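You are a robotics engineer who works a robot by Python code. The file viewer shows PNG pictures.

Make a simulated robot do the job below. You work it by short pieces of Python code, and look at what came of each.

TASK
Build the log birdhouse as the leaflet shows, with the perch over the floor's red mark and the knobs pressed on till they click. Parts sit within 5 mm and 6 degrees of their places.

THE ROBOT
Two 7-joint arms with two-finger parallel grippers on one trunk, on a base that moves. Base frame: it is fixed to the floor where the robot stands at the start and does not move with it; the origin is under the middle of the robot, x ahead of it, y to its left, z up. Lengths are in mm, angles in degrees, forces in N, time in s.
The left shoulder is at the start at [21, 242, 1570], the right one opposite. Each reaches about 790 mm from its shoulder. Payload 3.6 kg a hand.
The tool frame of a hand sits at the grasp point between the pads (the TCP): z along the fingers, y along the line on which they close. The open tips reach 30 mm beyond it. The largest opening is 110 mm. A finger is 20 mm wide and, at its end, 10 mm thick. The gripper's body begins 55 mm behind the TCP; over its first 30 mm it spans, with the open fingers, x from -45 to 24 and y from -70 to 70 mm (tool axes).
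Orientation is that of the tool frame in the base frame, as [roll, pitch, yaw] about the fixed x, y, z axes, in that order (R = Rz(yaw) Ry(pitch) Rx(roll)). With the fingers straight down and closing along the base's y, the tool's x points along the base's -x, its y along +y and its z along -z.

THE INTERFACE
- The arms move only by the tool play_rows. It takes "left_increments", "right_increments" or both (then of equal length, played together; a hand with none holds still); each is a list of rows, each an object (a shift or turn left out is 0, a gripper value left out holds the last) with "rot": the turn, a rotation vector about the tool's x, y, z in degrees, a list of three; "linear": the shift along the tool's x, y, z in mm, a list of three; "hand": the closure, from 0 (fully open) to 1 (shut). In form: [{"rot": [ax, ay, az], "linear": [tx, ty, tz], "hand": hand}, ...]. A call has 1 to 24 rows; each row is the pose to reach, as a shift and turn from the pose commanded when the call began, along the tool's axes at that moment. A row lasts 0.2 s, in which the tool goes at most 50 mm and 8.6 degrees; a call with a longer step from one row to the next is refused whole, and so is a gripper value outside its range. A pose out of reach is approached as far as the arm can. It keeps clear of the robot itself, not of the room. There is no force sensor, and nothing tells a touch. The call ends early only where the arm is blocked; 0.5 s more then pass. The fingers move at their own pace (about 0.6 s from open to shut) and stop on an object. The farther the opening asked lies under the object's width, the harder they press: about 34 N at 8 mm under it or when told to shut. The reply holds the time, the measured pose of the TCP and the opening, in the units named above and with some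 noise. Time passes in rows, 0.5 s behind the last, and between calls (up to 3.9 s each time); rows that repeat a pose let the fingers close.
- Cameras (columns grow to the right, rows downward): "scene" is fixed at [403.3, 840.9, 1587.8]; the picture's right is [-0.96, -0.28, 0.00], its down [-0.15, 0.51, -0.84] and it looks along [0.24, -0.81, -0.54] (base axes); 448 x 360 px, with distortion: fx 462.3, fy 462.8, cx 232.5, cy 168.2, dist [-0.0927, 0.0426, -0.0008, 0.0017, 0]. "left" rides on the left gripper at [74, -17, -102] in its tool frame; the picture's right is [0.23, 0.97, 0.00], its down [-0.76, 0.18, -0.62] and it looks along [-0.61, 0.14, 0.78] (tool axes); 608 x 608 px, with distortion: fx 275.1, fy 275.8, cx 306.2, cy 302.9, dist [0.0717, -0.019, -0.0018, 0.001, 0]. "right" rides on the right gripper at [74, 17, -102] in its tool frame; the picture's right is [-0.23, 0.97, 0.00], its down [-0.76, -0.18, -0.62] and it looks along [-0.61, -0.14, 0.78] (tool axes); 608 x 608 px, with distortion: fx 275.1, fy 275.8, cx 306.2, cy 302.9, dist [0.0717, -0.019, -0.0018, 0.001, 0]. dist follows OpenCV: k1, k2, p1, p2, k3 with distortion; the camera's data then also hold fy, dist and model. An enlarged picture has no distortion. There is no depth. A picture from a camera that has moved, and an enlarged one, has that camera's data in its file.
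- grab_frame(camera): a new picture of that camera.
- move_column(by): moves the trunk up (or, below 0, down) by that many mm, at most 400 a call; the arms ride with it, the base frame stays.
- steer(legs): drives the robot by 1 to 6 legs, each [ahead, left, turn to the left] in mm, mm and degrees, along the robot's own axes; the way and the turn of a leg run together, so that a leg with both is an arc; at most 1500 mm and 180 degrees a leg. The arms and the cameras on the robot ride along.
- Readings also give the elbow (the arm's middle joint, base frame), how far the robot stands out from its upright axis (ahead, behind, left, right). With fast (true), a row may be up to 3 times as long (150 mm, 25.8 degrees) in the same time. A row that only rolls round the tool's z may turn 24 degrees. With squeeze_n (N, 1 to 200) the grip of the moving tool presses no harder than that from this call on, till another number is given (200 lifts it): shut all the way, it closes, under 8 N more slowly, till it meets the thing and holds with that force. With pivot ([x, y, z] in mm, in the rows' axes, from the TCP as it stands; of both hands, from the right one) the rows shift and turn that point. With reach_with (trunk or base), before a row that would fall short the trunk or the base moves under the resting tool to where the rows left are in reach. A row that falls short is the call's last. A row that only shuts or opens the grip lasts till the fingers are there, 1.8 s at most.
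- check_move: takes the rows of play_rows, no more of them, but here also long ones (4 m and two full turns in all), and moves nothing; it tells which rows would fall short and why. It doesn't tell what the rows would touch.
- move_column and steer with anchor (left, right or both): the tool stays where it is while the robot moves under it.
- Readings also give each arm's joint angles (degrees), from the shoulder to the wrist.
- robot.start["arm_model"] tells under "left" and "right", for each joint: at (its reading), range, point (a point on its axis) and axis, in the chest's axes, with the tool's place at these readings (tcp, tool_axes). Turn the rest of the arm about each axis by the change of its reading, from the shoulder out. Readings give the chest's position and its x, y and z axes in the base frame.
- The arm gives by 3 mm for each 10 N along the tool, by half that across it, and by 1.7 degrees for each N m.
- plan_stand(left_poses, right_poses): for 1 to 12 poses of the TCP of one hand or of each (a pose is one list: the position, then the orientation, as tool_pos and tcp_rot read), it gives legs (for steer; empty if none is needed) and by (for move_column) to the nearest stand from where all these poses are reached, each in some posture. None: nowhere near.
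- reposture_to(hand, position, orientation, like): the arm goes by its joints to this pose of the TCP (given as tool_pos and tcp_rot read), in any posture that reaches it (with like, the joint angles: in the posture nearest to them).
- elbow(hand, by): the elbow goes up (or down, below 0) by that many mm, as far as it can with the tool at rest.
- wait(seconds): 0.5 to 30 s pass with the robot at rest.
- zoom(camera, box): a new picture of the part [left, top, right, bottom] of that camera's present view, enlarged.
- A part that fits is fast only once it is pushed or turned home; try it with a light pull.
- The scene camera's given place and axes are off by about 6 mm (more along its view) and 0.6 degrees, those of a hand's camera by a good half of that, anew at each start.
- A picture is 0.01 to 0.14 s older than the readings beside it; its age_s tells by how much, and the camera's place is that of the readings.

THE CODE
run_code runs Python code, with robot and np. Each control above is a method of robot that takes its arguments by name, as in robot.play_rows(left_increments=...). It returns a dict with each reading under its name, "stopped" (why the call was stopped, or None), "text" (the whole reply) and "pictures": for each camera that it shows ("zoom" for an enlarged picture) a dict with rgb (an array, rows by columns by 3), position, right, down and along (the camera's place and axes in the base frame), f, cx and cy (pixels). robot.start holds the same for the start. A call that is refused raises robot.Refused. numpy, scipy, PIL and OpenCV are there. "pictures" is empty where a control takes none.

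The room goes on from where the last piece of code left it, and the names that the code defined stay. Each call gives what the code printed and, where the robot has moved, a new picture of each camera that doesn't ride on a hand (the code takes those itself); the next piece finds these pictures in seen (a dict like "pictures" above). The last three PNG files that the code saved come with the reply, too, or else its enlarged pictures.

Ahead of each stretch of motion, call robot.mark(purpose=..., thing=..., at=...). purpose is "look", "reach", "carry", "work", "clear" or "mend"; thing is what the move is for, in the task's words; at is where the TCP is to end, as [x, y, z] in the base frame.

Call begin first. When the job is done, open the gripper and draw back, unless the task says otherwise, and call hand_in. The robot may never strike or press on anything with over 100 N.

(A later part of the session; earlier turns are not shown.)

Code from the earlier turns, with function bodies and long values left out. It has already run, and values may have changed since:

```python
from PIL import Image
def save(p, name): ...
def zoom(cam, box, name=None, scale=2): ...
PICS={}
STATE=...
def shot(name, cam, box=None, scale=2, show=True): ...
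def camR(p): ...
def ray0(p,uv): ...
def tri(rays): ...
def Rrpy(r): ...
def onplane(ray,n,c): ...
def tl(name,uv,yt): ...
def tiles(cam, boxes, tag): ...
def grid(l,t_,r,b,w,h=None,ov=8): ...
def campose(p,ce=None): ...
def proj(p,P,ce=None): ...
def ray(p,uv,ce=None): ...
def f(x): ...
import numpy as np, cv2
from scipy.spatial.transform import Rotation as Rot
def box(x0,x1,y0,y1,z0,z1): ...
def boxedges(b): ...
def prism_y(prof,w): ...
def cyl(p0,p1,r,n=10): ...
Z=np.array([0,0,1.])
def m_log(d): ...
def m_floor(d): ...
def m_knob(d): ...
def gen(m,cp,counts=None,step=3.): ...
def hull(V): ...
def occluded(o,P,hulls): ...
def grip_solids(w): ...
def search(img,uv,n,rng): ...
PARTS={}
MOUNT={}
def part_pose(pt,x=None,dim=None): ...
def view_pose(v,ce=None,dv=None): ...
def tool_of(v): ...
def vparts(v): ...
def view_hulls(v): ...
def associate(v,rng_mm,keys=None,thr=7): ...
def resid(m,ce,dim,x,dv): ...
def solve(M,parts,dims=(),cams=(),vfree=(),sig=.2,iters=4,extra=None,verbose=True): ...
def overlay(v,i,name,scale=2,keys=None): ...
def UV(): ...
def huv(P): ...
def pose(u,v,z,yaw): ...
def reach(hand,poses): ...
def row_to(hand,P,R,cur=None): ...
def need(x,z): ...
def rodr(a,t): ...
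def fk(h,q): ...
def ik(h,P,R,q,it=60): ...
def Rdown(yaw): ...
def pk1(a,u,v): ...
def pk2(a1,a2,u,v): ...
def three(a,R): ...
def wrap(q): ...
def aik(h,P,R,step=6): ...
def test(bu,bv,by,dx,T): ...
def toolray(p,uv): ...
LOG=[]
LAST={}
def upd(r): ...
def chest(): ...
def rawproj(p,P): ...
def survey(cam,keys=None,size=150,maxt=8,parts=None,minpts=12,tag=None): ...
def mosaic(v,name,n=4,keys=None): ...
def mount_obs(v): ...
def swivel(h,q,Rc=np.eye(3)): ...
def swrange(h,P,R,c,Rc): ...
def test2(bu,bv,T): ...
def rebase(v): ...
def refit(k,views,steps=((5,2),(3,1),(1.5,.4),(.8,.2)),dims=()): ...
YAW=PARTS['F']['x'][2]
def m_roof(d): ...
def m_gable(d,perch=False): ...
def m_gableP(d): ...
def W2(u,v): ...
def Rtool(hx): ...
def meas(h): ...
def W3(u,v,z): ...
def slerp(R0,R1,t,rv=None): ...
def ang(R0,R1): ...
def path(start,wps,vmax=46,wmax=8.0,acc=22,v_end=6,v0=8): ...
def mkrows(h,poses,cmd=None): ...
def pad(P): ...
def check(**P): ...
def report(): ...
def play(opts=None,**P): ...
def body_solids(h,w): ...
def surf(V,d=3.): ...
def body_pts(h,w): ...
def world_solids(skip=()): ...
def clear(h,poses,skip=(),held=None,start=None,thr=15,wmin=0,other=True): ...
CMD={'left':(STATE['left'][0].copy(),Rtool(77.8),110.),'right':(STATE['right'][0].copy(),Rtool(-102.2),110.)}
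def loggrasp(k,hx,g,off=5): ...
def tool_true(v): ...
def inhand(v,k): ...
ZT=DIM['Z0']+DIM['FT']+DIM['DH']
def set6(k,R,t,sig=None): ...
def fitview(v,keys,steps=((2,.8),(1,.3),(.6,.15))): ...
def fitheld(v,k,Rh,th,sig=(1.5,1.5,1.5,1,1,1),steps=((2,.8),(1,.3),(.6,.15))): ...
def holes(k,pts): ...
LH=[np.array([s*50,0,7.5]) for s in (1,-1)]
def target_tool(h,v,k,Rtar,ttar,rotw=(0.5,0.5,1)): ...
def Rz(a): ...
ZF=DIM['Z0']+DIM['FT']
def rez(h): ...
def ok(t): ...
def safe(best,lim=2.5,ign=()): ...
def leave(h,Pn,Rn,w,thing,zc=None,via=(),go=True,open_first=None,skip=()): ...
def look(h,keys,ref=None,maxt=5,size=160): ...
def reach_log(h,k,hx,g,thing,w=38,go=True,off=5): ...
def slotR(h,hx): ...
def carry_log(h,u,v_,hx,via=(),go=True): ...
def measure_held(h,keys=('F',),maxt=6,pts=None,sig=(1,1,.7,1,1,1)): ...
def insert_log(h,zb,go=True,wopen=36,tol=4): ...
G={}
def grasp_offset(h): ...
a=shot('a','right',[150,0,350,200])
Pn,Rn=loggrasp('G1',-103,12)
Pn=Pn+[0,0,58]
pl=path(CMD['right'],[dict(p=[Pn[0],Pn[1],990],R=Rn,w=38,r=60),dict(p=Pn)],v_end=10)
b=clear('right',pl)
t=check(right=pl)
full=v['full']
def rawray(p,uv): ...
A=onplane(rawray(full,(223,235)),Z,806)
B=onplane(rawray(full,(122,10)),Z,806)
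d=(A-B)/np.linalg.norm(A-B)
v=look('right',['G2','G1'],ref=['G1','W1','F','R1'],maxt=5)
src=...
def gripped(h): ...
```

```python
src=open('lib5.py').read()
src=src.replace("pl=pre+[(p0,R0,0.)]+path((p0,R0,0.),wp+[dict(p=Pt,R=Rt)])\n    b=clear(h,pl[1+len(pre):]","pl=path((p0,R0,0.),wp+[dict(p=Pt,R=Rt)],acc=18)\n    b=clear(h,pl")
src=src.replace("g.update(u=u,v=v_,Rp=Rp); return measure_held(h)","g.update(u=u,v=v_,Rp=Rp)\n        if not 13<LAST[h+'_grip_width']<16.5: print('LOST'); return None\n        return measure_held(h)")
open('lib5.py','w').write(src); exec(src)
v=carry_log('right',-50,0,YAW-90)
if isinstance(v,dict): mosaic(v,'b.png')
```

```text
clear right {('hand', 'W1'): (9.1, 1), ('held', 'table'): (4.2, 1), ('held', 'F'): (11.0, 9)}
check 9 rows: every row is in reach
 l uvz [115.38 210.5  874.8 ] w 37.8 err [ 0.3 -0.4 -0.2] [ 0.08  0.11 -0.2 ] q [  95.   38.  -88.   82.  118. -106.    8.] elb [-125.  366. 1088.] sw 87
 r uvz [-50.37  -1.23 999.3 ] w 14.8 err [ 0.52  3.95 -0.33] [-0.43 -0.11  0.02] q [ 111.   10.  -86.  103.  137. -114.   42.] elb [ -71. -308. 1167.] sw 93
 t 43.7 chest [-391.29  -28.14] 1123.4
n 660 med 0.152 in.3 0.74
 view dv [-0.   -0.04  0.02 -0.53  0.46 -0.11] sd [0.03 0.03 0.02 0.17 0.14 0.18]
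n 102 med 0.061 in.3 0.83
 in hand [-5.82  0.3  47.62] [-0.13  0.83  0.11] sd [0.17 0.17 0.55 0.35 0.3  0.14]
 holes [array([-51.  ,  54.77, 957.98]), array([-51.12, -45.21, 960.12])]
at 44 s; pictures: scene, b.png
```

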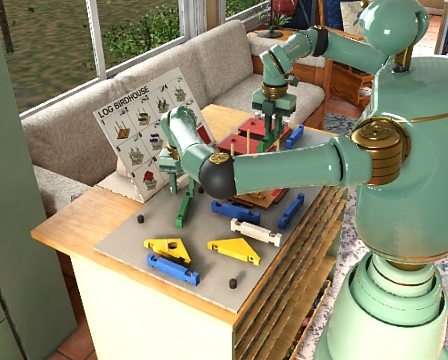

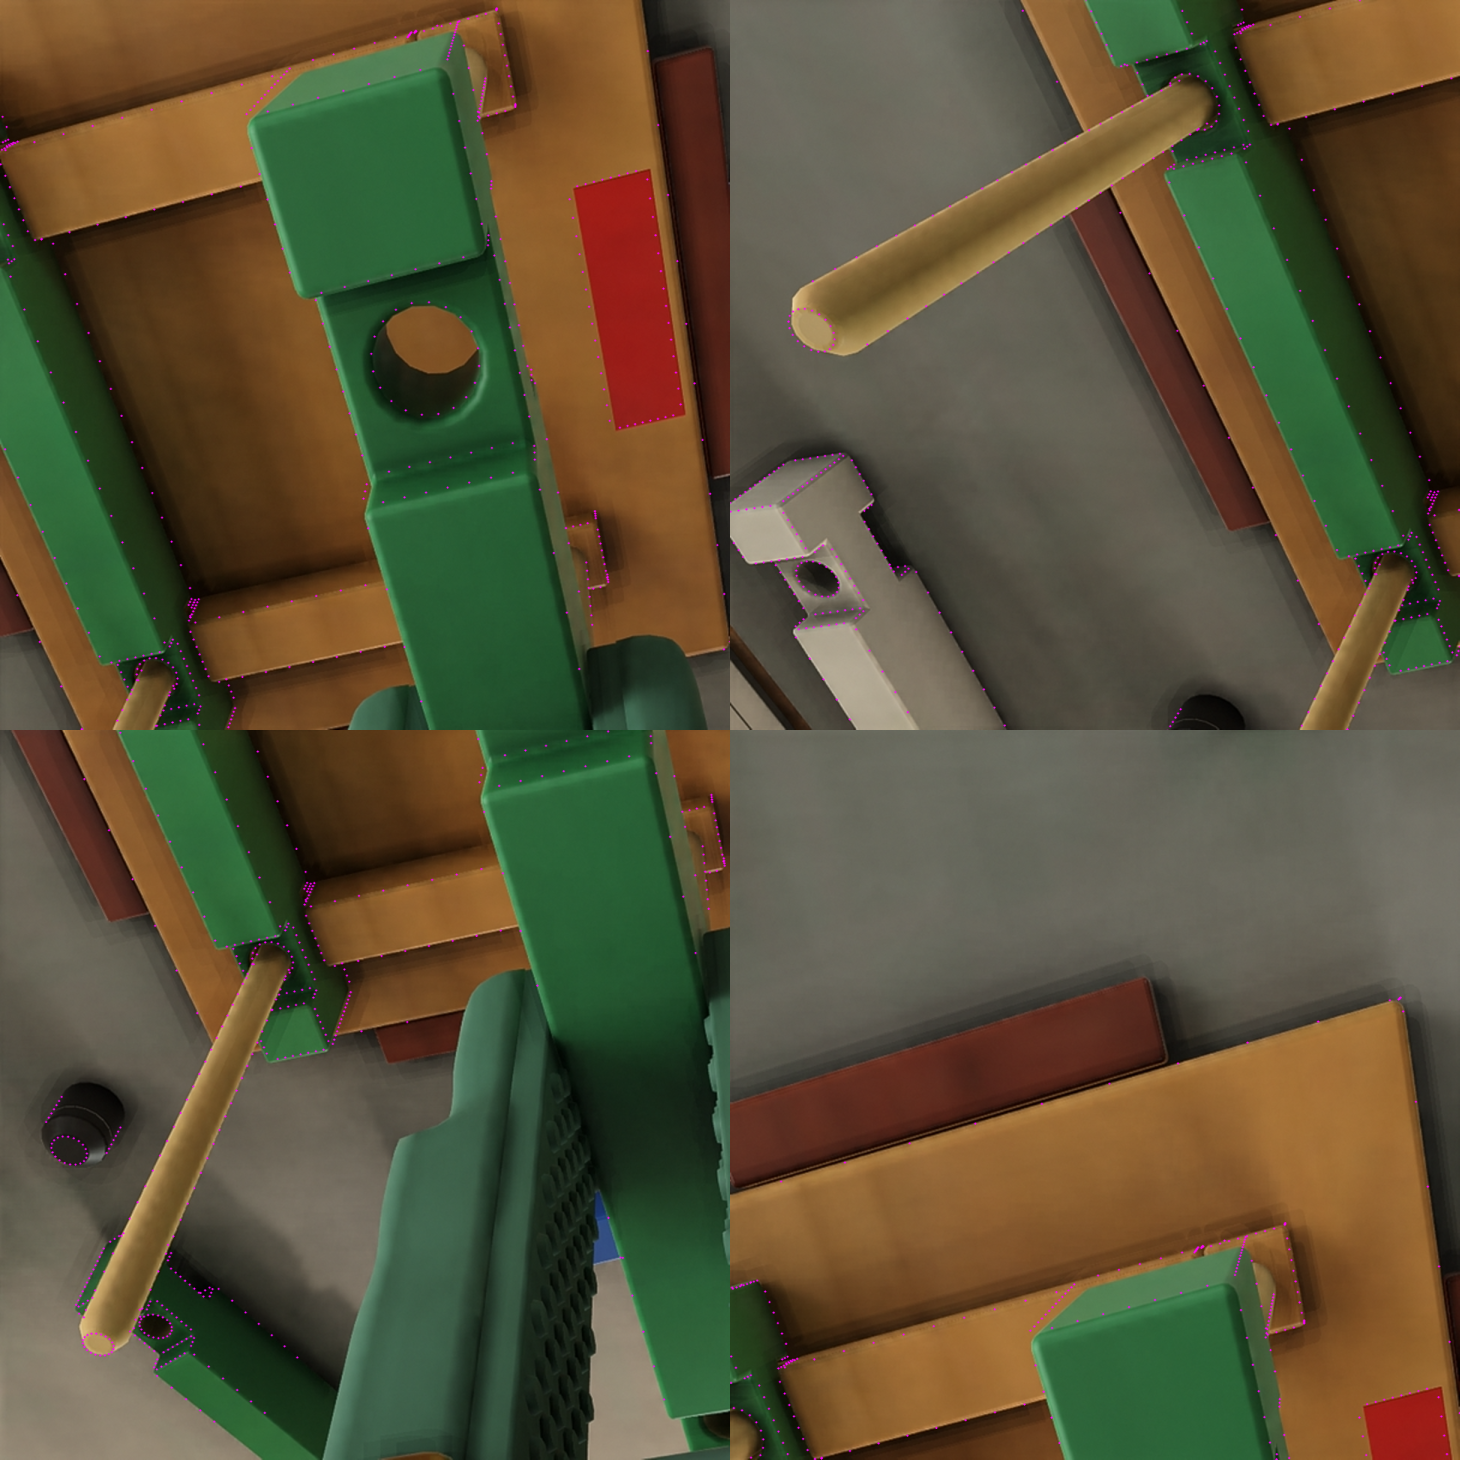

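```python
v=measure_held('right',sig=(1,1,.7,.5,.5,1))
print(v['tiles'][0]['orig'][0]-v['tiles'][0]['position'])
for l in LOG[-6:]: print(l['time'],l['right_tool_pos'],l['right_tcp_rot'],l['right_joint angles'],l['chest position'],l['robot x, y, heading'])
```

```text
n 656 med 0.153 in.3 0.74
 view dv [-0.   -0.05  0.02 -0.55  0.46 -0.13] sd [0.03 0.03 0.02 0.17 0.14 0.18]
n 100 med 0.045 in.3 0.86
 in hand [-5.89  0.34 47.36] [-0.12  0.42  0.05] sd [0.16 0.16 0.53 0.29 0.27 0.14]
 holes [array([-51.1 ,  54.78, 958.58]), array([-51.12, -45.21, 960.  ])]
[-0.16 -1.    1.02]
31.9 [494.2, -530.0, 986.6] [180.0, -0.3, -102.3] [107.0, 64.9, -81.0, 139.8, 141.1, -118.6, 25.8] [275.6, -234.5, 1122.8] [189.7, -232.0, -12.2]
34.3 [524.3, -541.8, 823.0] [-179.8, -0.4, -102.8] [77.2, 61.4, -84.7, 129.8, 100.7, -101.0, 10.6] [275.6, -234.5, 1122.8] [189.7, -232.0, -12.2]
37.2 [611.3, -287.8, 1000.4] [-180.0, -0.5, -102.8] [112.0, 10.4, -86.5, 103.4, 136.9, -113.0, 41.2] [275.3, -233.4, 1123.6] [189.7, -232.0, -12.2]
39.6 [511.3, -391.7, 881.9] [-179.6, -0.3, -102.8] [94.8, 33.5, -93.3, 134.9, 113.8, -107.7, 46.7] [275.2, -233.5, 1123.3] [189.7, -232.0, -12.2]
41.3 [513.0, -394.4, 822.5] [-179.8, -0.4, -102.9] [84.6, 33.8, -95.6, 131.3, 101.8, -106.5, 42.9] [275.3, -233.5, 1123.4] [189.7, -232.0, -12.2]
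43.7 [613.6, -283.5, 999.3] [-179.8, -0.4, -102.9] [111.2, 9.6, -85.8, 102.6, 136.7, -114.0, 41.7] [275.3, -233.5, 1123.4] [189.7, -232.0, -12.2]
at 44 s; pictures: 263_zoom.png, 264_zoom.png, 265_zoom.png
```

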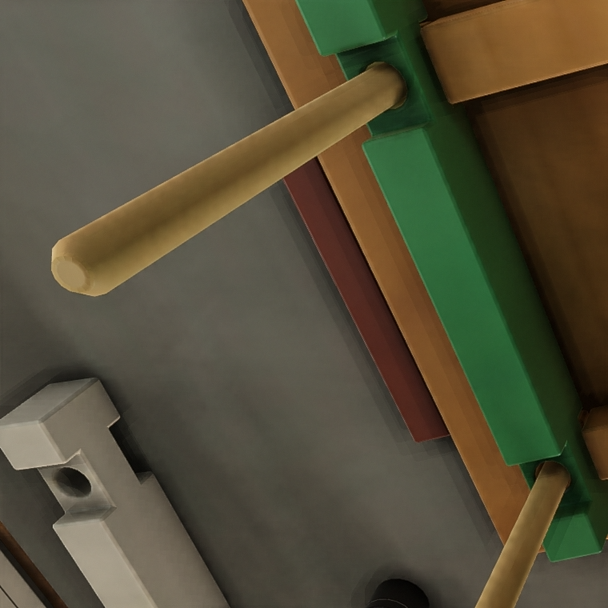

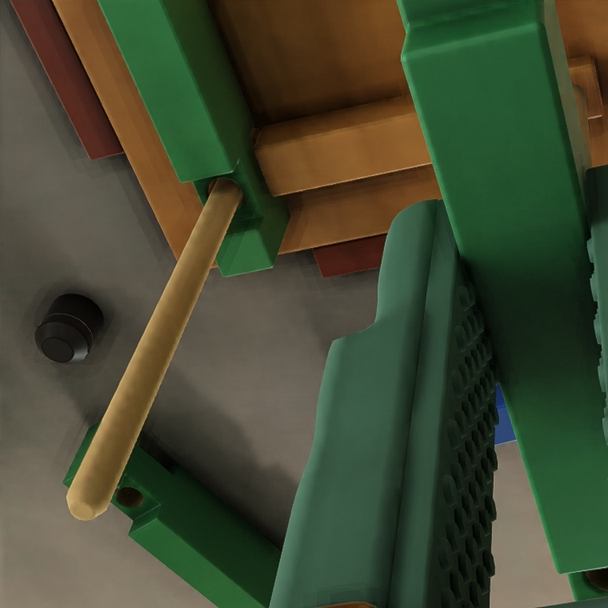

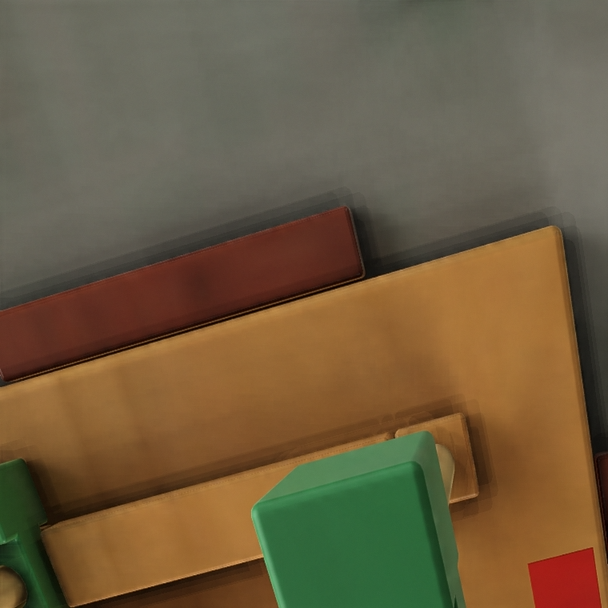

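```python
def nudge(h,zb,pts=None,rotw=(.5,.5,1)):
    g=G[h]; Pa,Ra=target_tool(h,g['view'],g['k'],g['Rp'],W3(g['u'],g['v'],zb),rotw)
    p0=CMD[h][0]
    pl=path(CMD[h],[dict(p=[Pa[0],Pa[1],.5*(p0[2]+Pa[2])+2],R=Ra,r=3,v=8),dict(p=Pa,v=6)],v_end=4)
    play(**{h:pl}); return measure_held(h,pts=pts,sig=(1,1,.7,.5,.5,1))
v=nudge('right',ZT-4)
c,Rc=chest()
for l in LOG[-7:]:
    p,R,_,_=fk('right',l['right_joint angles']); print(np.array(l['chest axes']).T@p+l['chest position']-l['right_tool_pos'])
shot('h','right',[240,135,340,235],scale=1)
```

```text
corr uvz [  1.15  -5.01 -12.79] rot [ 0.41 -0.03  0.01]
 l uvz [115.28 210.47 874.8 ] w 37.8 err [ 0.2 -0.4 -0.2] [ 0.08  0.11 -0.2 ] q [  95.   38.  -88.   82.  118. -106.    8.] elb [-125.  366. 1088.] sw 87
 r uvz [-50.52  -8.65 985.5 ] w 14.8 err [-1.8  -2.06 -1.01] [-0.56  0.27  0.21] q [ 109.   11.  -86.  104.  134. -113.   41.] elb [ -69. -318. 1155.] sw 92
 t 44.7 chest [-391.31  -28.04] 1123.4
n 642 med 0.151 in.3 0.71
 view dv [ 0.16 -0.12 -0.16 -0.08  0.34  0.15] sd [0.03 0.03 0.02 0.16 0.13 0.17]
n 109 med 0.054 in.3 0.95
 in hand [-6.6   0.37 47.18] [-0.09  0.11  0.02] sd [0.17 0.14 0.5  0.28 0.27 0.15]
 holes [array([-50.81,  48.55, 946.12]), array([-50.72, -51.45, 946.35])]
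[-1.4  -0.58  1.73]
[-1.04 -0.64 -1.  ]
[-1.42  0.45 -0.21]
[-1.04  0.61 -0.12]
[-2.06  1.03  0.66]
[-2.01  0.07 -0.01]
[-1.18  0.44  0.32]
at 45 s; pictures: scene, h.png
```

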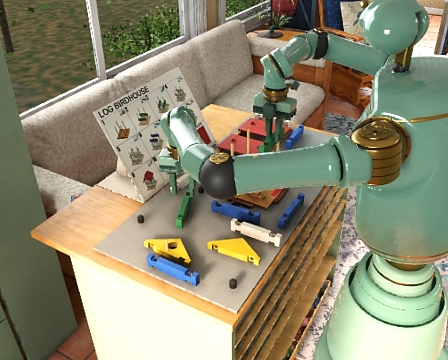

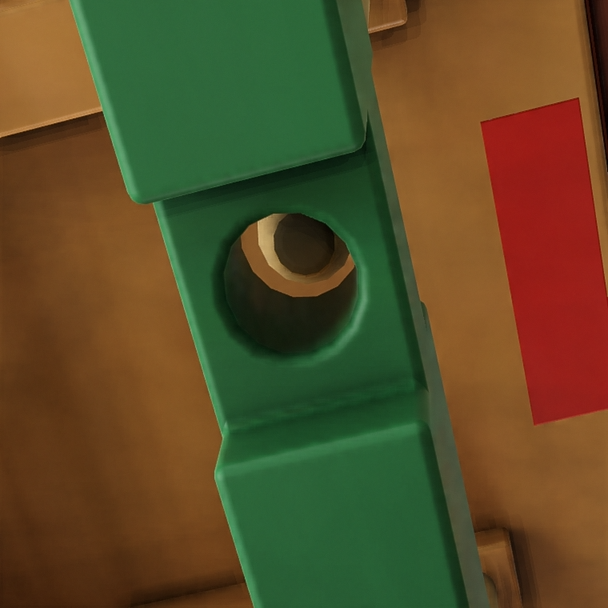

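```python
names=[n for n,p in PICS.items() if p['cam']=='right' and p['box'] is None][-5:]; print(names)
ims=[cv2.resize(np.asarray(PICS[n]['rgb']).astype(np.uint8)[100:370,250:370],None,fx=3,fy=3,interpolation=cv2.INTER_CUBIC) for n in names[-4:]]
im=np.concatenate(ims,1)
for y in range(0,im.shape[0],60): im[y,::3]=(255,255,0)
Image.fromarray(im).save('a.png')
```

```text
['R18', 'R19', 'R20', 'R21', 'R22']
at 45 s; pictures: a.png
```

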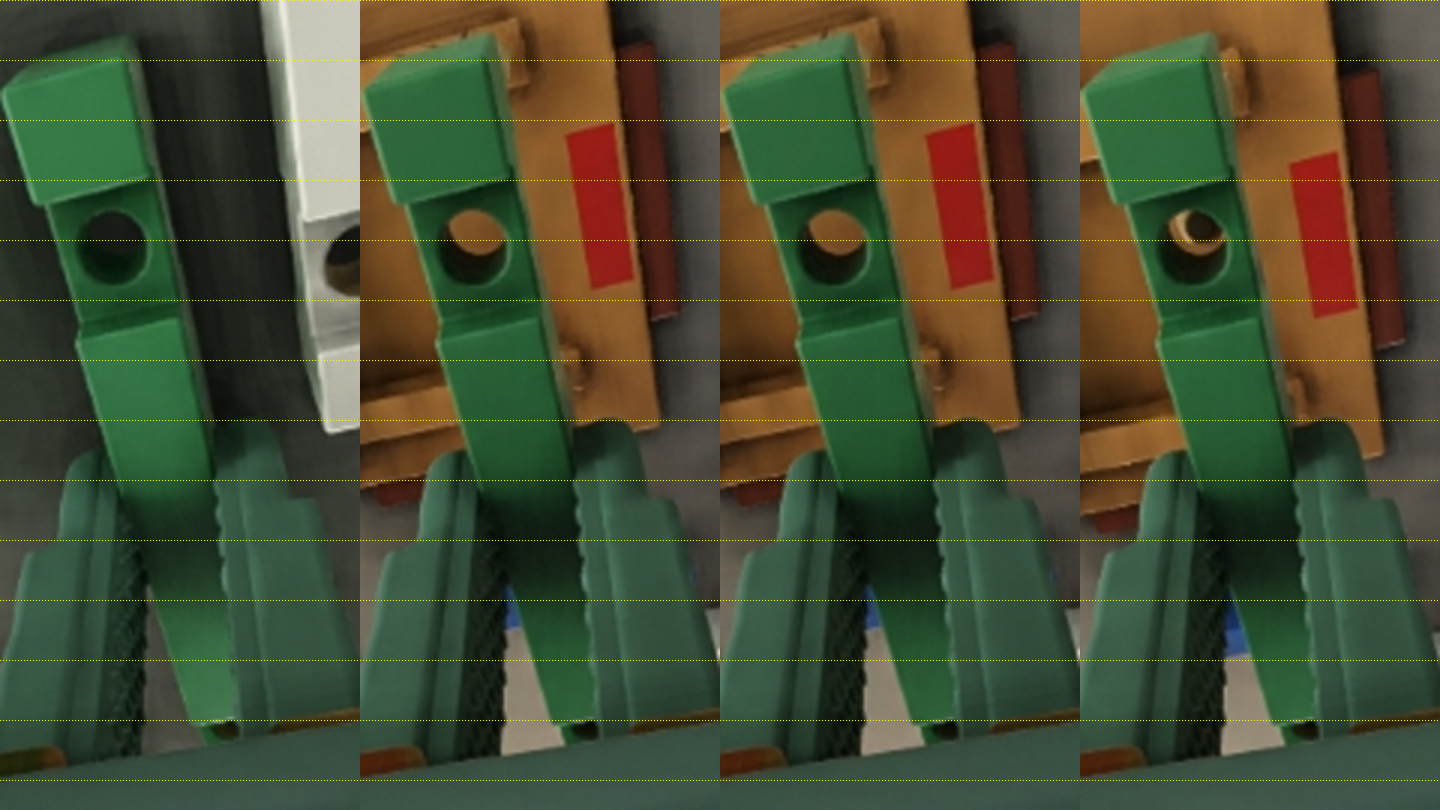

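```python
src=open('lib2.py').read()
src=src.replace("""        vis=~occluded(o,W,H)&~bad
""","""        vis=~occluded(o,W,H)&~bad
        mm=mf(DIM)
        if 'thru' in mm:
            Ho=view_hulls(dict(v,parts=[a for a in vparts(v) if a!=k]))
            for cb,ct,rr,nz in mm['thru']:
                on=(np.abs((P-cb)@nz)<1e-6)&(np.abs(np.linalg.norm(P-cb,axis=1)-rr)<1e-6)
                if (cp-ct)@nz>0 and on.any():
                    s_=((ct-P[on])@nz)/((cp-P[on])@nz); X=P[on]+(cp-P[on])*s_[:,None]
                    vis[on]=(np.linalg.norm(X-ct,axis=1)<rr-.6)&~occluded(o,W[on],Ho)&~bad[on]
""")
open('lib2.py','w').write(src); _M=dict(MOUNT); exec(src); MOUNT.update(_M)
src=open('lib.py').read()
src=src.replace("circles=[(np.array([s*S/2,0,H-ND]),HR,Z) for s in (-1,1)],cyls=[],","circles=[(np.array([s*S/2,0,z]),HR,Z) for s in (-1,1) for z in (H-ND,ND)],cyls=[],thru=[(np.array([s*S/2,0,ND]),np.array([s*S/2,0,H-ND]),HR,Z) for s in (-1,1)],")
src=src.replace("n=cnt(20); e1","n=cnt(44 if r>3 else 24); e1").replace("np.clip(l/step,2,14)","np.clip(l/step*1.5,3,14)")
open('lib.py','w').write(src); exec(src)
keep=dict(PARTS['G1'])
g=G['right']
for tag in names[-4:]:
    vv=dict(cam='right',tag=tag,tiles=[p for n,p in PICS.items() if n.startswith(tag+'_')],parts=['G1'],w=15)
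    for x0 in (-5,-7):
        fitheld(vv,'G1',g['Rh'],np.array([x0,0,47.5]),sig=(2,2,.7,.4,.4,1),steps=((2,.8),(1.2,.4),(.8,.25)))
overlay(vv,0,'a.png'); PARTS['G1']=keep
```

```text
n 147 med 0.111 in.3 0.73
 in hand [-5.28  0.33 47.49] [-0.09  0.09  0.04] sd [0.31 0.2  0.56 0.33 0.3  0.33]
n 163 med 0.068 in.3 0.99
 in hand [-6.69  0.34 47.17] [-0.07  0.01  0.03] sd [0.31 0.17 0.52 0.29 0.3  0.34]
n 140 med 0.1 in.3 0.79
 in hand [-5.74  0.35 47.31] [-0.07  0.05 -0.01] sd [0.22 0.2  0.6  0.33 0.3  0.21]
n 168 med 0.09 in.3 0.94
 in hand [-6.7   0.37 47.19] [-0.06 -0.    0.01] sd [0.22 0.17 0.53 0.29 0.3  0.21]
n 144 med 0.097 in.3 0.78
 in hand [-5.78  0.35 47.27] [-0.07  0.09 -0.  ] sd [0.22 0.2  0.59 0.32 0.3  0.21]
n 168 med 0.093 in.3 0.92
 in hand [-6.7   0.37 47.18] [-0.07  0.    0.01] sd [0.22 0.17 0.53 0.29 0.3  0.21]
n 168 med 0.073 in.3 0.93
 in hand [-6.65  0.37 47.15] [-0.07  0.03  0.  ] sd [0.22 0.17 0.53 0.29 0.3  0.21]
n 168 med 0.075 in.3 0.93
 in hand [-6.66  0.36 47.15] [-0.06  0.02  0.01] sd [0.22 0.17 0.53 0.29 0.3  0.21]
at 45 s; pictures: a.png
```

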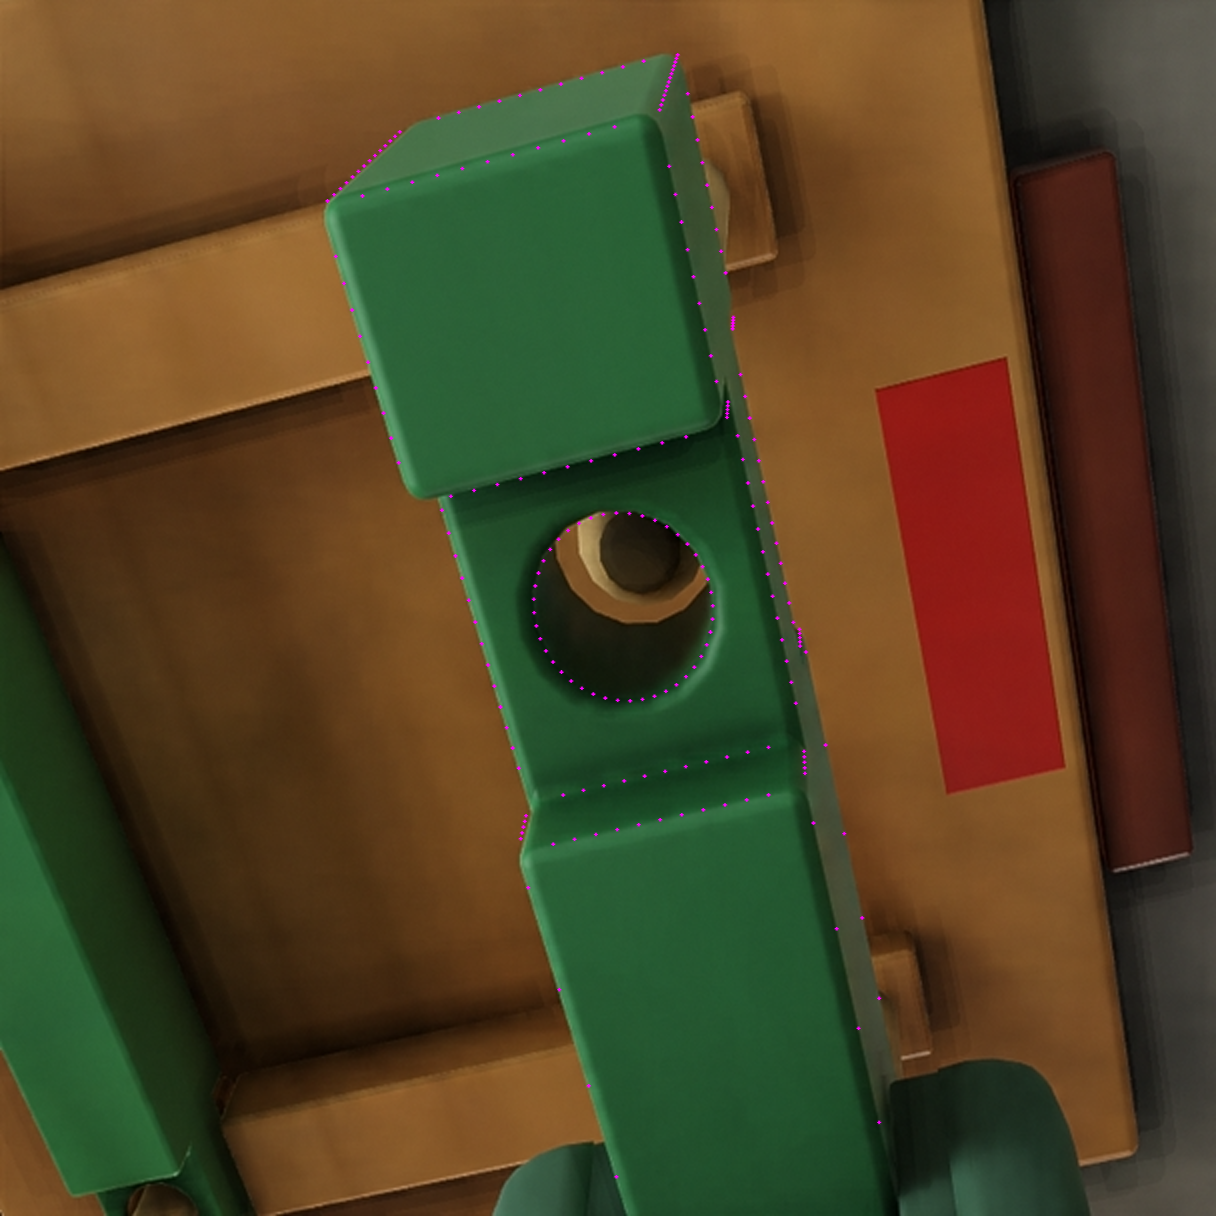

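```python
src=open('lib5.py').read()
src+=r'''
def fitheld(v,k,Rh,th,sig=(2,2,.7,.4,.4,1),steps=((1.6,.7),(1,.35),(.7,.2)),starts=((0,0,0),(-1.8,0,0),(1.8,0,0))):
    R,t=tool_true(v); best=None
    for s0_ in starts:
        set6(k,R@Rh,t+R@th,sig); PARTS[k]['x'][:3]+=R@np.array(s0_,float)
        for rng,sg in steps:
            M=associate(v,rng,[k],thr=5)
            if M: sd=solve(M,[k],sig=sg,verbose=False)
        sc=sum(np.exp(-(m['r']/.25)**2).sum() for m in M)
        if best is None or sc>best[0]: best=(sc,dict(PARTS[k]),sum(len(m['r']) for m in M))
    PARTS[k]=best[1]; Rh2,th2=inhand(v,k); print(' in hand',th2,np.degrees(Rot.from_matrix(Rh2@Rh.T).as_rotvec()),'score %.0f/%d'%(best[0],best[2]))
    return Rh2,th2
def damp(d):
    n=np.linalg.norm(d); return d*(max(n-.9,.55*n)/n) if n>1e-6 else d
def insert_log(h,zb,go=True,tol=3.2):
    g=G[h]; k=g['k']; v=g['view']; p0=CMD[h][0]
    Pa,Ra=target_tool(h,v,k,g['Rp'],W3(g['u'],g['v'],ZT),(.3,.3,1))
    d=(Pa-p0)[:2]
    if np.linalg.norm(d)>tol: print('large correction'); return False
    Pa[:2]=p0[:2]+damp(d); Pb=Pa+[0,0,zb+1.5-ZT]
    z1=min(Pa[2]-3,p0[2]-2)
    pl=path(CMD[h],[dict(p=[Pa[0],Pa[1],z1],R=Ra,r=1,v=8),dict(p=Pa-[0,0,15],v=7,r=0),dict(p=Pb,v=32)],v_end=4,acc=14,v0=5)
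    b=clear(h,pl,skip=[k],wmin=16); t=check(**{h:pl})
    if go and ok(t) and safe(b,1.):
        robot.mark(purpose='carry',thing=g['thing'],at=Pb.round().tolist()); r=play(rezero=False,**{h:pl})
        if not r: return False
        v=measure_held(h,maxt=4,sig=(2,2,2,1.5,1.5,1)); zz=np.mean([a[2] for a in holes(k,[np.array([s*50,0,0]) for s in (1,-1)])]); print(' bottom %.1f want %.1f'%(zz,zb))
        rez(h); good=abs(zz-zb)<3.5 and np.linalg.norm(g['th2']-g['th'])<2.5
        if good: set6(k,g['Rp'],W3(g['u'],g['v'],zb))
        return good
    return False
'''
src=src.replace("def measure_held(h,keys=('F',),maxt=6,pts=None,sig=(1,1,.7,1,1,1)):","def measure_held(h,keys=('F',),maxt=6,pts=None,sig=(2,2,.7,.4,.4,1)):").replace("sig=(2,2,1,1,1,1)); PARTS[k]['held']=True; g['th']","sig=(2,2,.8,.4,.4,1)); PARTS[k]['held']=True; g['th']")
open('lib5.py','w').write(src); exec(src)
G['right']['th']=np.array([-6.7,0,47.3])
print(insert_log('right',ZF+.9)); save(G['right']['view']['full'],'a.png')
```

```text
corr uvz [0.73 1.43 4.31] rot [ 0.02 -0.07 -0.05]
clear right {('hand', 'F'): (2.0, 8)}
check 8 rows: every row is in reach
 l uvz [115.22 210.77 874.9 ] w 37.8 err [ 0.2 -0.1 -0.1] [ 0.1   0.01 -0.2 ] q [  96.   38.  -88.   82.  118. -106.    8.] elb [-125.  366. 1088.] sw 87
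 r uvz [-50.36  -9.33 835.8 ] w 14.8 err [-0.57 -1.38  0.38] [-0.46 -0.    0.26] q [  89.   11.  -93.  102.  109. -105.   36.] elb [ -75. -316. 1043.] sw 84
 t 46.5 chest [-391.33  -27.95] 1123.2
n 331 med 0.13 in.3 0.77
 view dv [ 0.11 -0.05 -0.31 -0.02  1.9  -1.74] sd [0.08 0.09 0.05 0.19 0.22 0.23]
 in hand [-6.63  0.36 46.79] [-0.11 -0.13  0.04] score 119/137
 holes [array([-50.48,  49.32, 795.16]), array([-50.72, -50.67, 794.72])]
 bottom 787.4 want 787.2
True
at 47 s; pictures: scene, a.png
```

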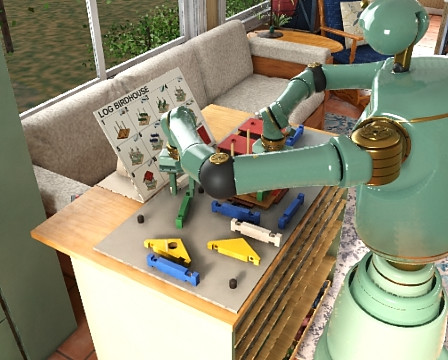

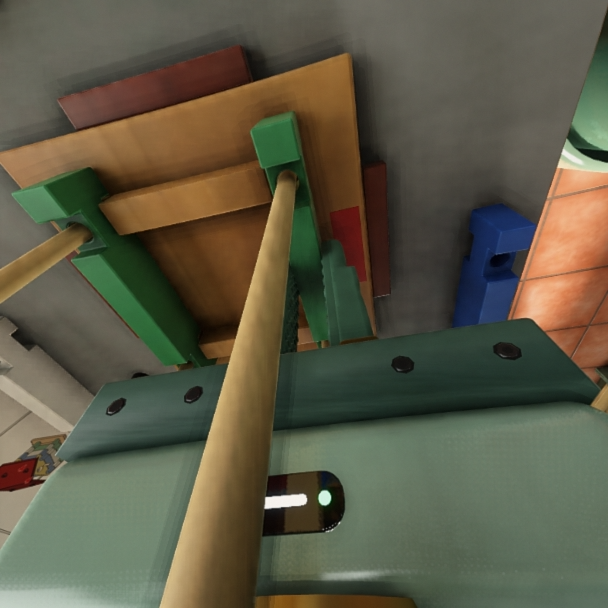

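```python
src=open('lib5.py').read()
src+=r'''
def release(h,w,thing,at):
    robot.mark(purpose='clear',thing=thing,at=np.round(at).tolist())
    play(**{h:[(CMD[h][0],CMD[h][1],w)]}); return abs(LAST[h+'_grip_width']-w)<4
def done_to(h,k,hx,g=20,up=55,w=36,**kw):
    Pn,Rn=loggrasp(k,hx,g); Pn=Pn+[0,0,up]; th_=G[h]['thing']
    if not release(h,w,th_,Pn): print('not open'); return False
    return leave(h,Pn,Rn,36,th_,**kw)
'''
src=src.replace("def reach_log(h,k,hx,g,thing,w=38,","def reach_log(h,k,hx,g,thing,w=34,")
src=src.replace("b=clear(h,pl,skip=skip,start=(p0,R0,w0)); t=check(**{h:pl})\n    if go and ok(t) and safe(b):","b=clear(h,pl,skip=skip,start=(p0,R0,w0)); t=check(**{h:pl})\n    if go and ok(t) and safe(b,1.):")
open('lib5.py','w').write(src); exec(src)
r=done_to('right','G2',-103,18); print(r is True)
if r is True: print(reach_log('left','G4',98,19,'green log'))
```

```text
l uvz [115.31 210.38 874.8 ] w 37.8 err [ 0.2 -0.5 -0.2] [ 0.08  0.11 -0.2 ] q [  95.   38.  -88.   82.  118. -106.    8.] elb [-126.  367. 1090.] sw 87
 r uvz [-50.47  -9.77 835.4 ] w 35.6 err [-0.2 -0.4 -0.4] [-0.53  0.12  0.16] q [  89.   11.  -93.  102.  109. -105.   36.] elb [ -75. -316. 1043.] sw 84
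 t 47.1 chest [-391.19  -28.12] 1123.1
clear right {('hand', 'G1'): (9.6, 1), ('hand', 'F'): (0.3, 1)}
check 11 rows: every row is in reach
UNSAFE {('hand', 'F'): (0.3, 1)}
False
at 47 s; pictures: scene
```

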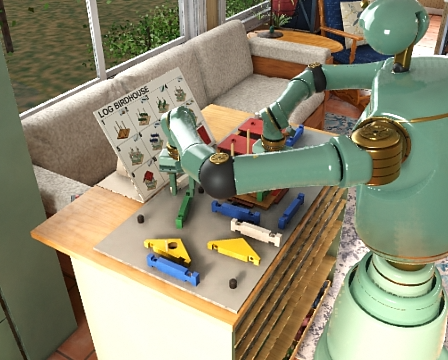

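```python
src=open('lib5.py').read()
src=src.replace("def leave(h,Pn,Rn,w,thing,zc=None,via=(),go=True,open_first=None,skip=()):","def leave(h,Pn,Rn,w,thing,zc=None,via=(),go=True,open_first=None,skip=(),centre=True):")
src=src.replace("wp=[dict(p=[p0[0],p0[1],zc],r=22)]+list(via)","""wp=[]
    if centre and 'u' in G[h]:
        pc=W3(G[h]['u'],G[h]['v'],p0[2])+5*R0[:,0]; wp=[dict(p=pc+[0,0,10],r=5)]; p0=pc
    wp+=[dict(p=[p0[0],p0[1],zc],r=22)]+list(via)""")
src=src.replace("pl+=path((p0,R0,w0),wp,v_end=10)\n    b=clear(h,pl,skip=skip,start=(p0,R0,w0))","pl+=path((CMD[h][0],R0,w0),wp,v_end=10)\n    b=clear(h,pl[1:],skip=skip,start=pl[0])")
open('lib5.py','w').write(src); exec(src)
Pn,Rn=loggrasp('G2',-103,18)
r=leave('right',Pn+[0,0,55],Rn,36,'green log'); print(r is True)
if r is True: print(reach_log('left','G4',98,19,'green log'))
```

```text
clear right {('hand', 'F'): (5.3, 1)}
check 11 rows: every row is in reach
 l uvz [115.36 210.59 874.9 ] w 37.8 err [ 0.3 -0.3 -0.1] [ 0.08  0.11 -0.2 ] q [  96.   38.  -88.   82.  118. -106.    8.] elb [-126.  367. 1090.] sw 87
 r uvz [ -66.4  -203.74  877.2 ] w 35.6 err [0.51 2.7  4.1 ] [-0.41 -0.01 -0.22] q [  89.   48.  -86.  128.  114. -110.   25.] elb [-155. -502. 1068.] sw 86
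 t 49.8 chest [-390.29  -26.68] 1123.4
True
n 440 med 0.083 in.3 0.82
 view dv [ 0.06 -0.04 -0.03 -0.05  0.95  0.17] sd [0.11 0.08 0.03 0.29 0.33 0.27]
n 339 med 0.054 in.3 0.81
G4 [ 824.16 -117.24   98.55] [0.05 0.06 0.05]
 moved [-0.03  0.03 -0.05]
clear left {('hand', 'G4'): (8.6, 2), ('hand', 'table'): (11.1, 4)}
check 4 rows: every row is in reach
 l uvz [113.29 212.89 814.3 ] w 14.8 err [-2.13  1.64 -2.79] [ 0.03 -0.2  -0.15] q [ 88.  37. -87.  79. 109. -99.   4.] elb [-129.  366. 1051.] sw 87
 r uvz [ -65.48 -205.07  875.8 ] w 35.6 err [ 0.6 -1.5 -1.4] [-0.53 -0.09 -0.22] q [  89.   48.  -86.  128.  114. -110.   25.] elb [-154. -500. 1063.] sw 86
 t 51.5 chest [-390.29  -26.68] 1123.4
 width 14.8
Traceback (most recent call last):
  File "code54", line 12, in <module>
    if r is True: print(reach_log('left','G4',98,19,'green log'))
                        ~~~~~~~~~^^^^^^^^^^^^^^^^^^^^^^^^^^^^^^^
  File "code37", line 12, in fitview
    M=associate(v,rng,keys); sd=solve(M,[],vfree=[v],sig=sg,verbose=rng==steps[-1][0])
                                ~~~~~^^^^^^^^^^^^^^^^^^^^^^^^^^^^^^^^^^^^^^^^^^^^^^^^^
ValueError: need at least one array to concatenate
at 52 s; pictures: scene, 288_zoom.png, 289_zoom.png, 293_zoom.png
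```

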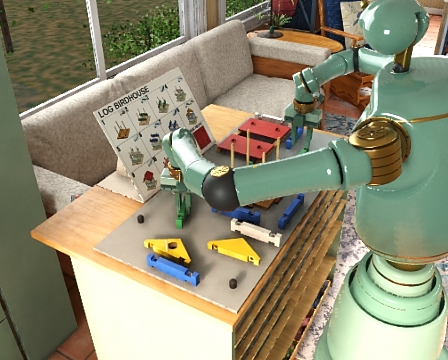

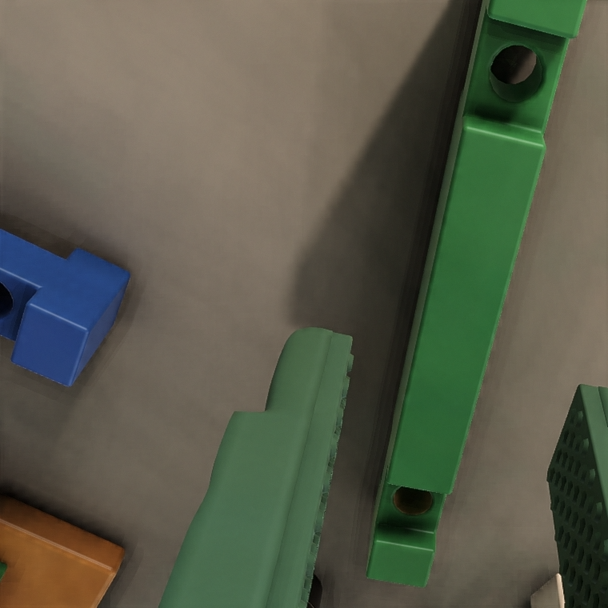

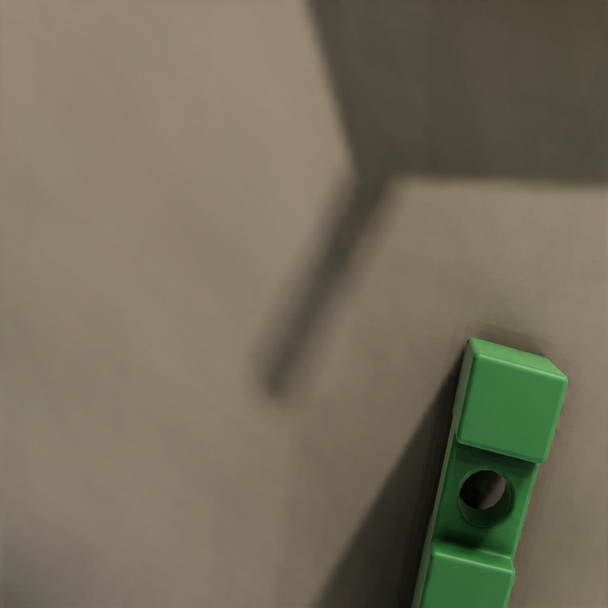

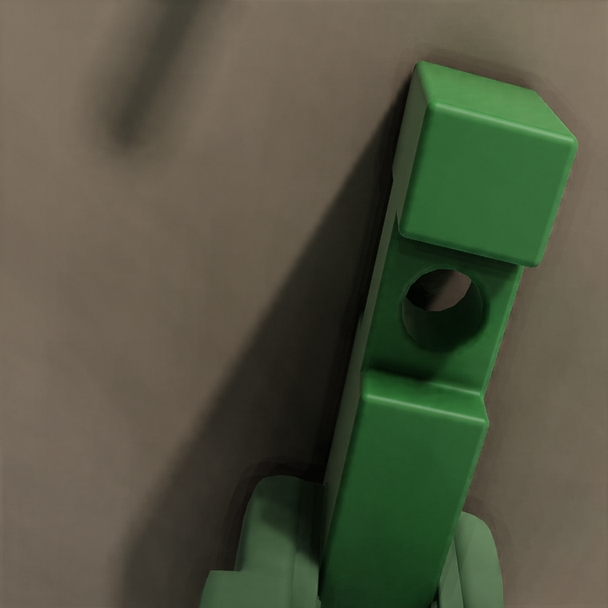

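```python
src=open('lib4.py').read()
src=src.replace("if rezero: CMD[h]=(STATE[h][0].copy(),CMD[h][1],CMD[h][2])","if rezero: CMD[h]=(CMD[h][0]+.3*(STATE[h][0]-CMD[h][0]),CMD[h][1],CMD[h][2])")
open('lib4.py','w').write(src); exec(src)
src=open('lib5.py').read()
src=src.replace("        rez(h); good=","        good=")
src=src.replace("Pc=p0+Pg-t\n","Pc=p0+Pg-t+.7*(STATE[h][0]-p0)\n")
src=src.replace("    Pa[:2]=p0[:2]+damp(d); Pb=Pa+[0,0,zb+1.5-ZT]","    tr=STATE[h][0]-p0; Pa[:2]=p0[:2]+.85*d+.55*tr[:2]; Pa[2]+=.7*tr[2]; Pb=Pa+[0,0,zb+1.5-ZT]")
src=src.replace("Pt=W3(u,v_,ZT+9)-Rt@g['th']; d=Pt-p0","Pt=W3(u,v_,ZT+1.5)-Rt@g['th']-DV[h]; d=Pt-p0")
src=src.replace("Pt[2]+10],R=slerp(R0,Rt,.6)","Pt[2]+24],R=slerp(R0,Rt,.6)").replace("Pt[2]+10],R=slerp(R0,Rt,0)","Pt[2]+24],R=slerp(R0,Rt,0)")
src=src.replace("wp+[dict(p=Pt,R=Rt)],acc=18)","wp+[dict(p=Pt+[0,0,17],R=Rt,r=8),dict(p=Pt,v=9)],acc=16,v_end=5)")
src=src.replace("safe(b,ign=[('held','table')]):","safe(b,ign=[('held','table')]):")
src+=r'''
def fitview(v,keys,steps=((2.5,1),(1.2,.35),(.6,.15))):
    v['vsig']=np.array([.15]*3+[1.5]*3); v['dv']=np.zeros(6)
    for rng,sg in steps:
        M=associate(v,rng,keys)
        if sum(len(m['c']) for m in M)<25: print(' view: no reference'); v['dv']=np.zeros(6); return
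        sd=solve(M,[],vfree=[v],sig=sg,verbose=False)
    r=np.concatenate([m['r'] for m in M]); print(' view dv',v['dv'],'n',len(r),'med %.2f'%np.median(np.abs(r)))
'''
open('lib5.py','w').write(src); exec(src)
DV={'left':np.array([0,.9,.3]),'right':np.array([-.3,.5,0])}
CMD['left']=(CMD['left'][0]+[1.3,-.2,.6],*CMD['left'][1:]); CMD['right']=(STATE['right'][0]+[0,-.2,-.8],*CMD['right'][1:])
G['left']['th'][2]-=2.5
print(gripped('left'))
r=carry_log('left',0,50,YAW+180,go=False); print(len(r))
```

```text
width 14.8
 view: no reference
 in hand [-6.96  0.1  38.88] [ 0.07  0.   -0.24] score 157/186
True
clear left {('hand', 'table'): (13.9, 1), ('held', 'table'): (5.0, 1), ('held', 'F'): (4.9, 16)}
check 16 rows: every row is in reach
16
at 52 s; pictures: scene, 296_zoom.png
```

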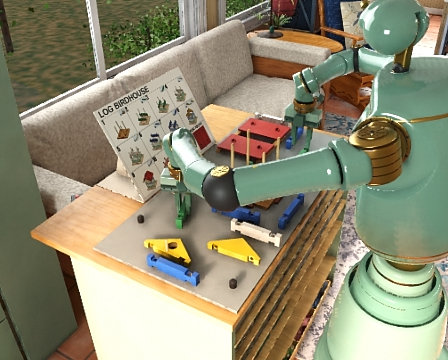

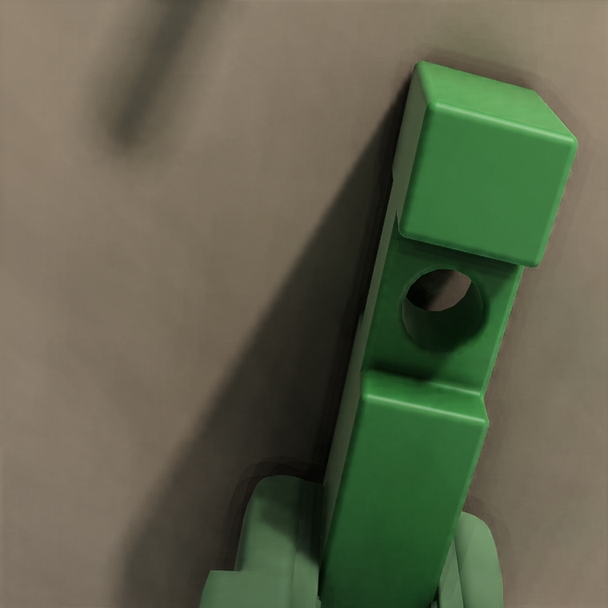

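```python
v=carry_log('left',0,50,YAW+180)
if isinstance(v,dict): mosaic(v,'b.png')
```

```text
clear left {('hand', 'table'): (13.9, 1), ('held', 'table'): (5.0, 1), ('held', 'F'): (4.9, 16)}
check 16 rows: every row is in reach
 l uvz [ -7.07  46.15 983.7 ] w 14.8 err [-0.97 -2.82  0.57] [ 0.08 -0.12  0.02] q [ 125.   24. -106.  106.  136.  -96.  106.] elb [-109.  298. 1226.] sw 108
 r uvz [ -65.57 -205.09  875.9 ] w 35.6 err [-0.1  0.2  0.9] [-0.43 -0.11 -0.22] q [  89.   48.  -86.  128.  114. -110.   25.] elb [-154. -500. 1063.] sw 86
 t 55.1 chest [-390.34  -26.9 ] 1123.4
 view dv [ 0.01 -0.05 -0.06  0.33  1.46 -0.86] n 765 med 0.25
 in hand [-7.04  0.19 38.57] [ 0.01 -0.02 -0.23] score 151/188
 holes [array([-49.86,  47.7 , 951.71]), array([ 50.14,  48.03, 952.  ])]
at 55 s; pictures: scene, b.png
```

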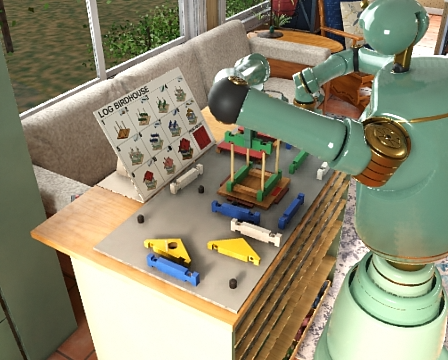

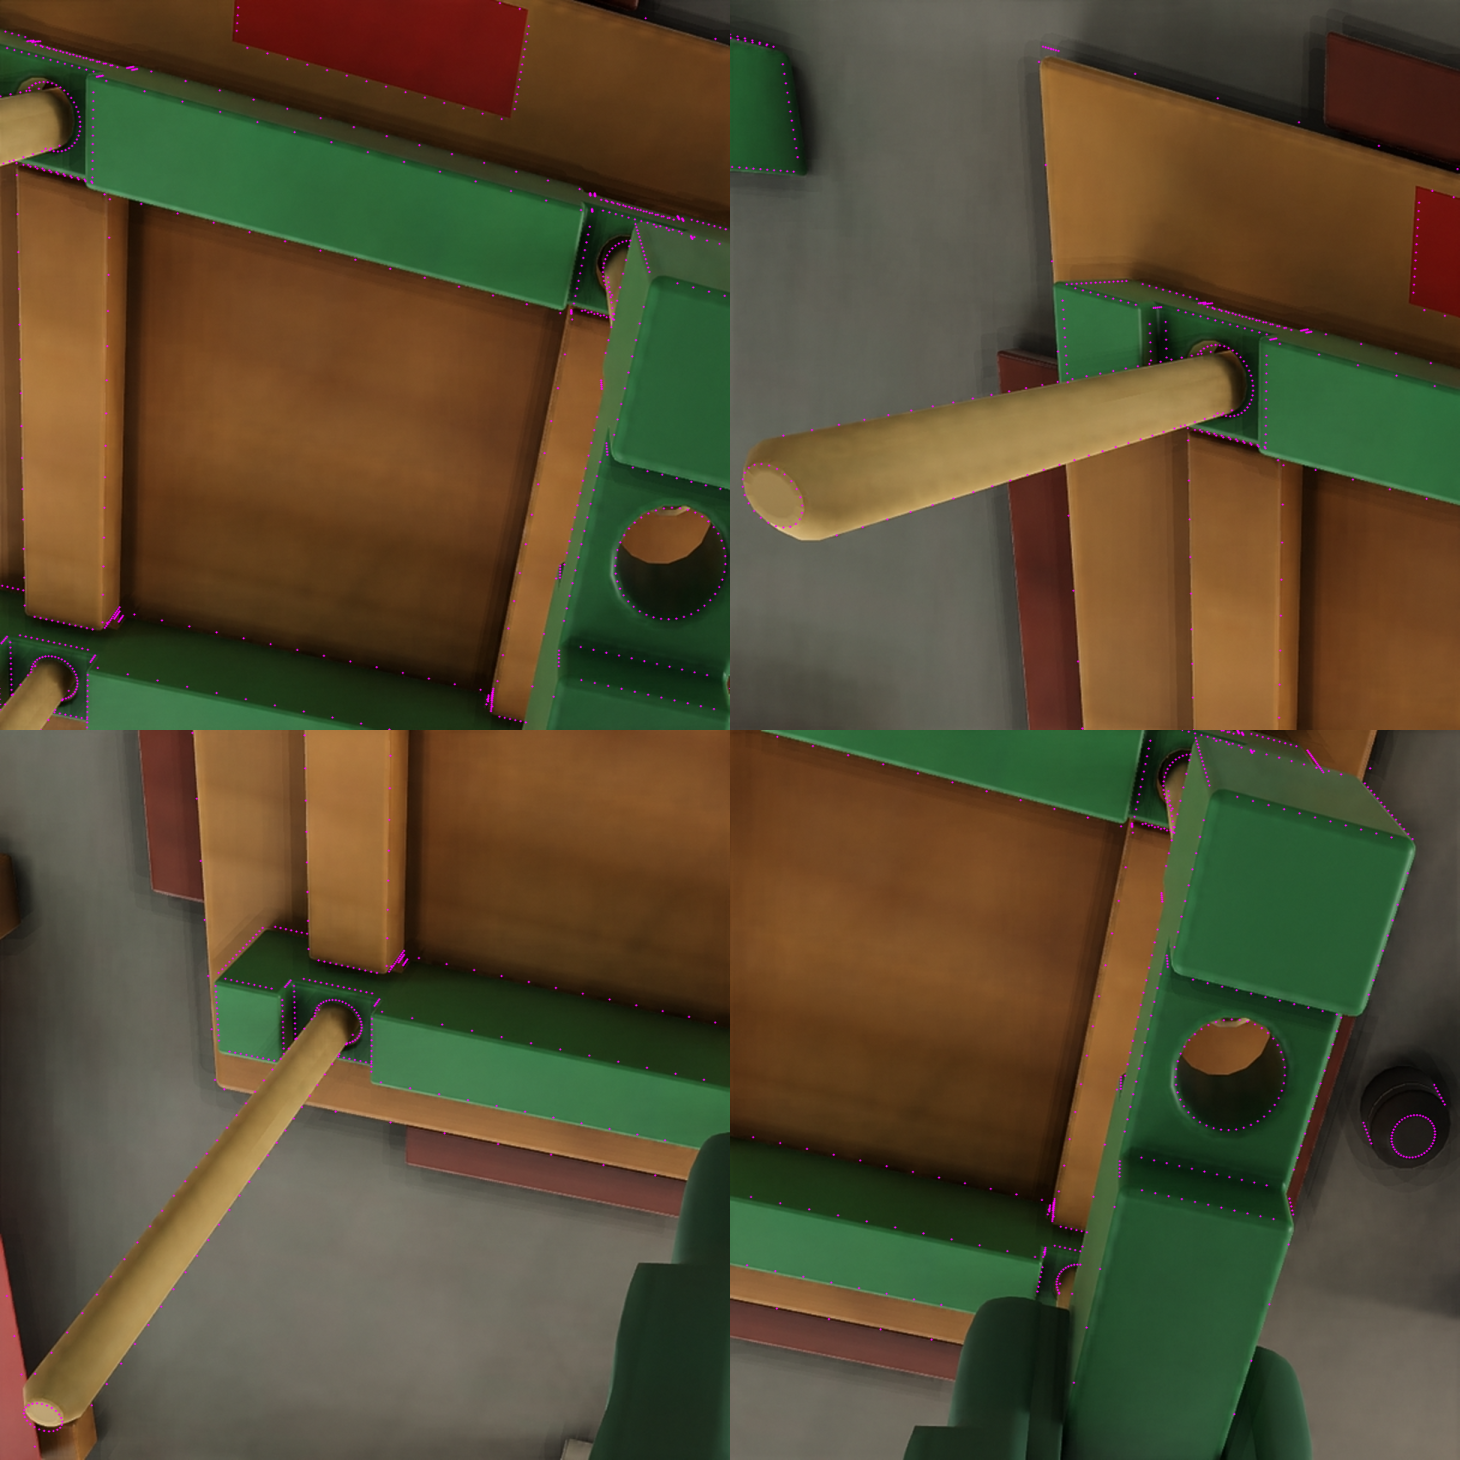

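```python
src=open('lib5.py').read()
src=src.replace("v=look(h,[k,*keys],maxt=maxt,size=150); g['Rh2']","v=look(h,[k,*keys],ref=['F'],maxt=maxt,size=150); g['Rh2']")
open('lib5.py','w').write(src); exec(src)
v=measure_held('left')
for k in ('G1','G3'):
    R_,t_=part_pose(PARTS[k]); set6(k,R_,t_,(1,1,1,1,1,1)); refit(k,[v],((1.5,.5),(.8,.2))); print(holes(k,LH))
mosaic(v,'b.png')
```

```text
view dv [ 0.01 -0.03 -0.17  0.39  2.11  0.35] n 348 med 0.11
 in hand [-7.06  0.2  38.68] [ 0.01  0.04 -0.23] score 149/187
 holes [array([-49.94,  48.26, 952.84]), array([ 50.06,  48.41, 953.  ])]
n 237 med 0.116 in.3 0.88
G1 [ 613.66 -282.96  787.75   -0.1    -0.19    0.  ] [0.08 0.17 0.43 0.44 0.24 0.06]
[array([-50.46,  49.32, 795.2 ]), array([-50.46, -50.68, 795.3 ])]
n 183 med 0.183 in.3 0.66
G3 [ 712.6  -304.77  787.84    0.27    0.22    0.09] [0.28 0.22 0.48 0.5  0.47 0.25]
[array([ 50.84,  50.15, 795.53]), array([ 50.99, -49.85, 795.15])]
at 55 s; pictures: b.png
```

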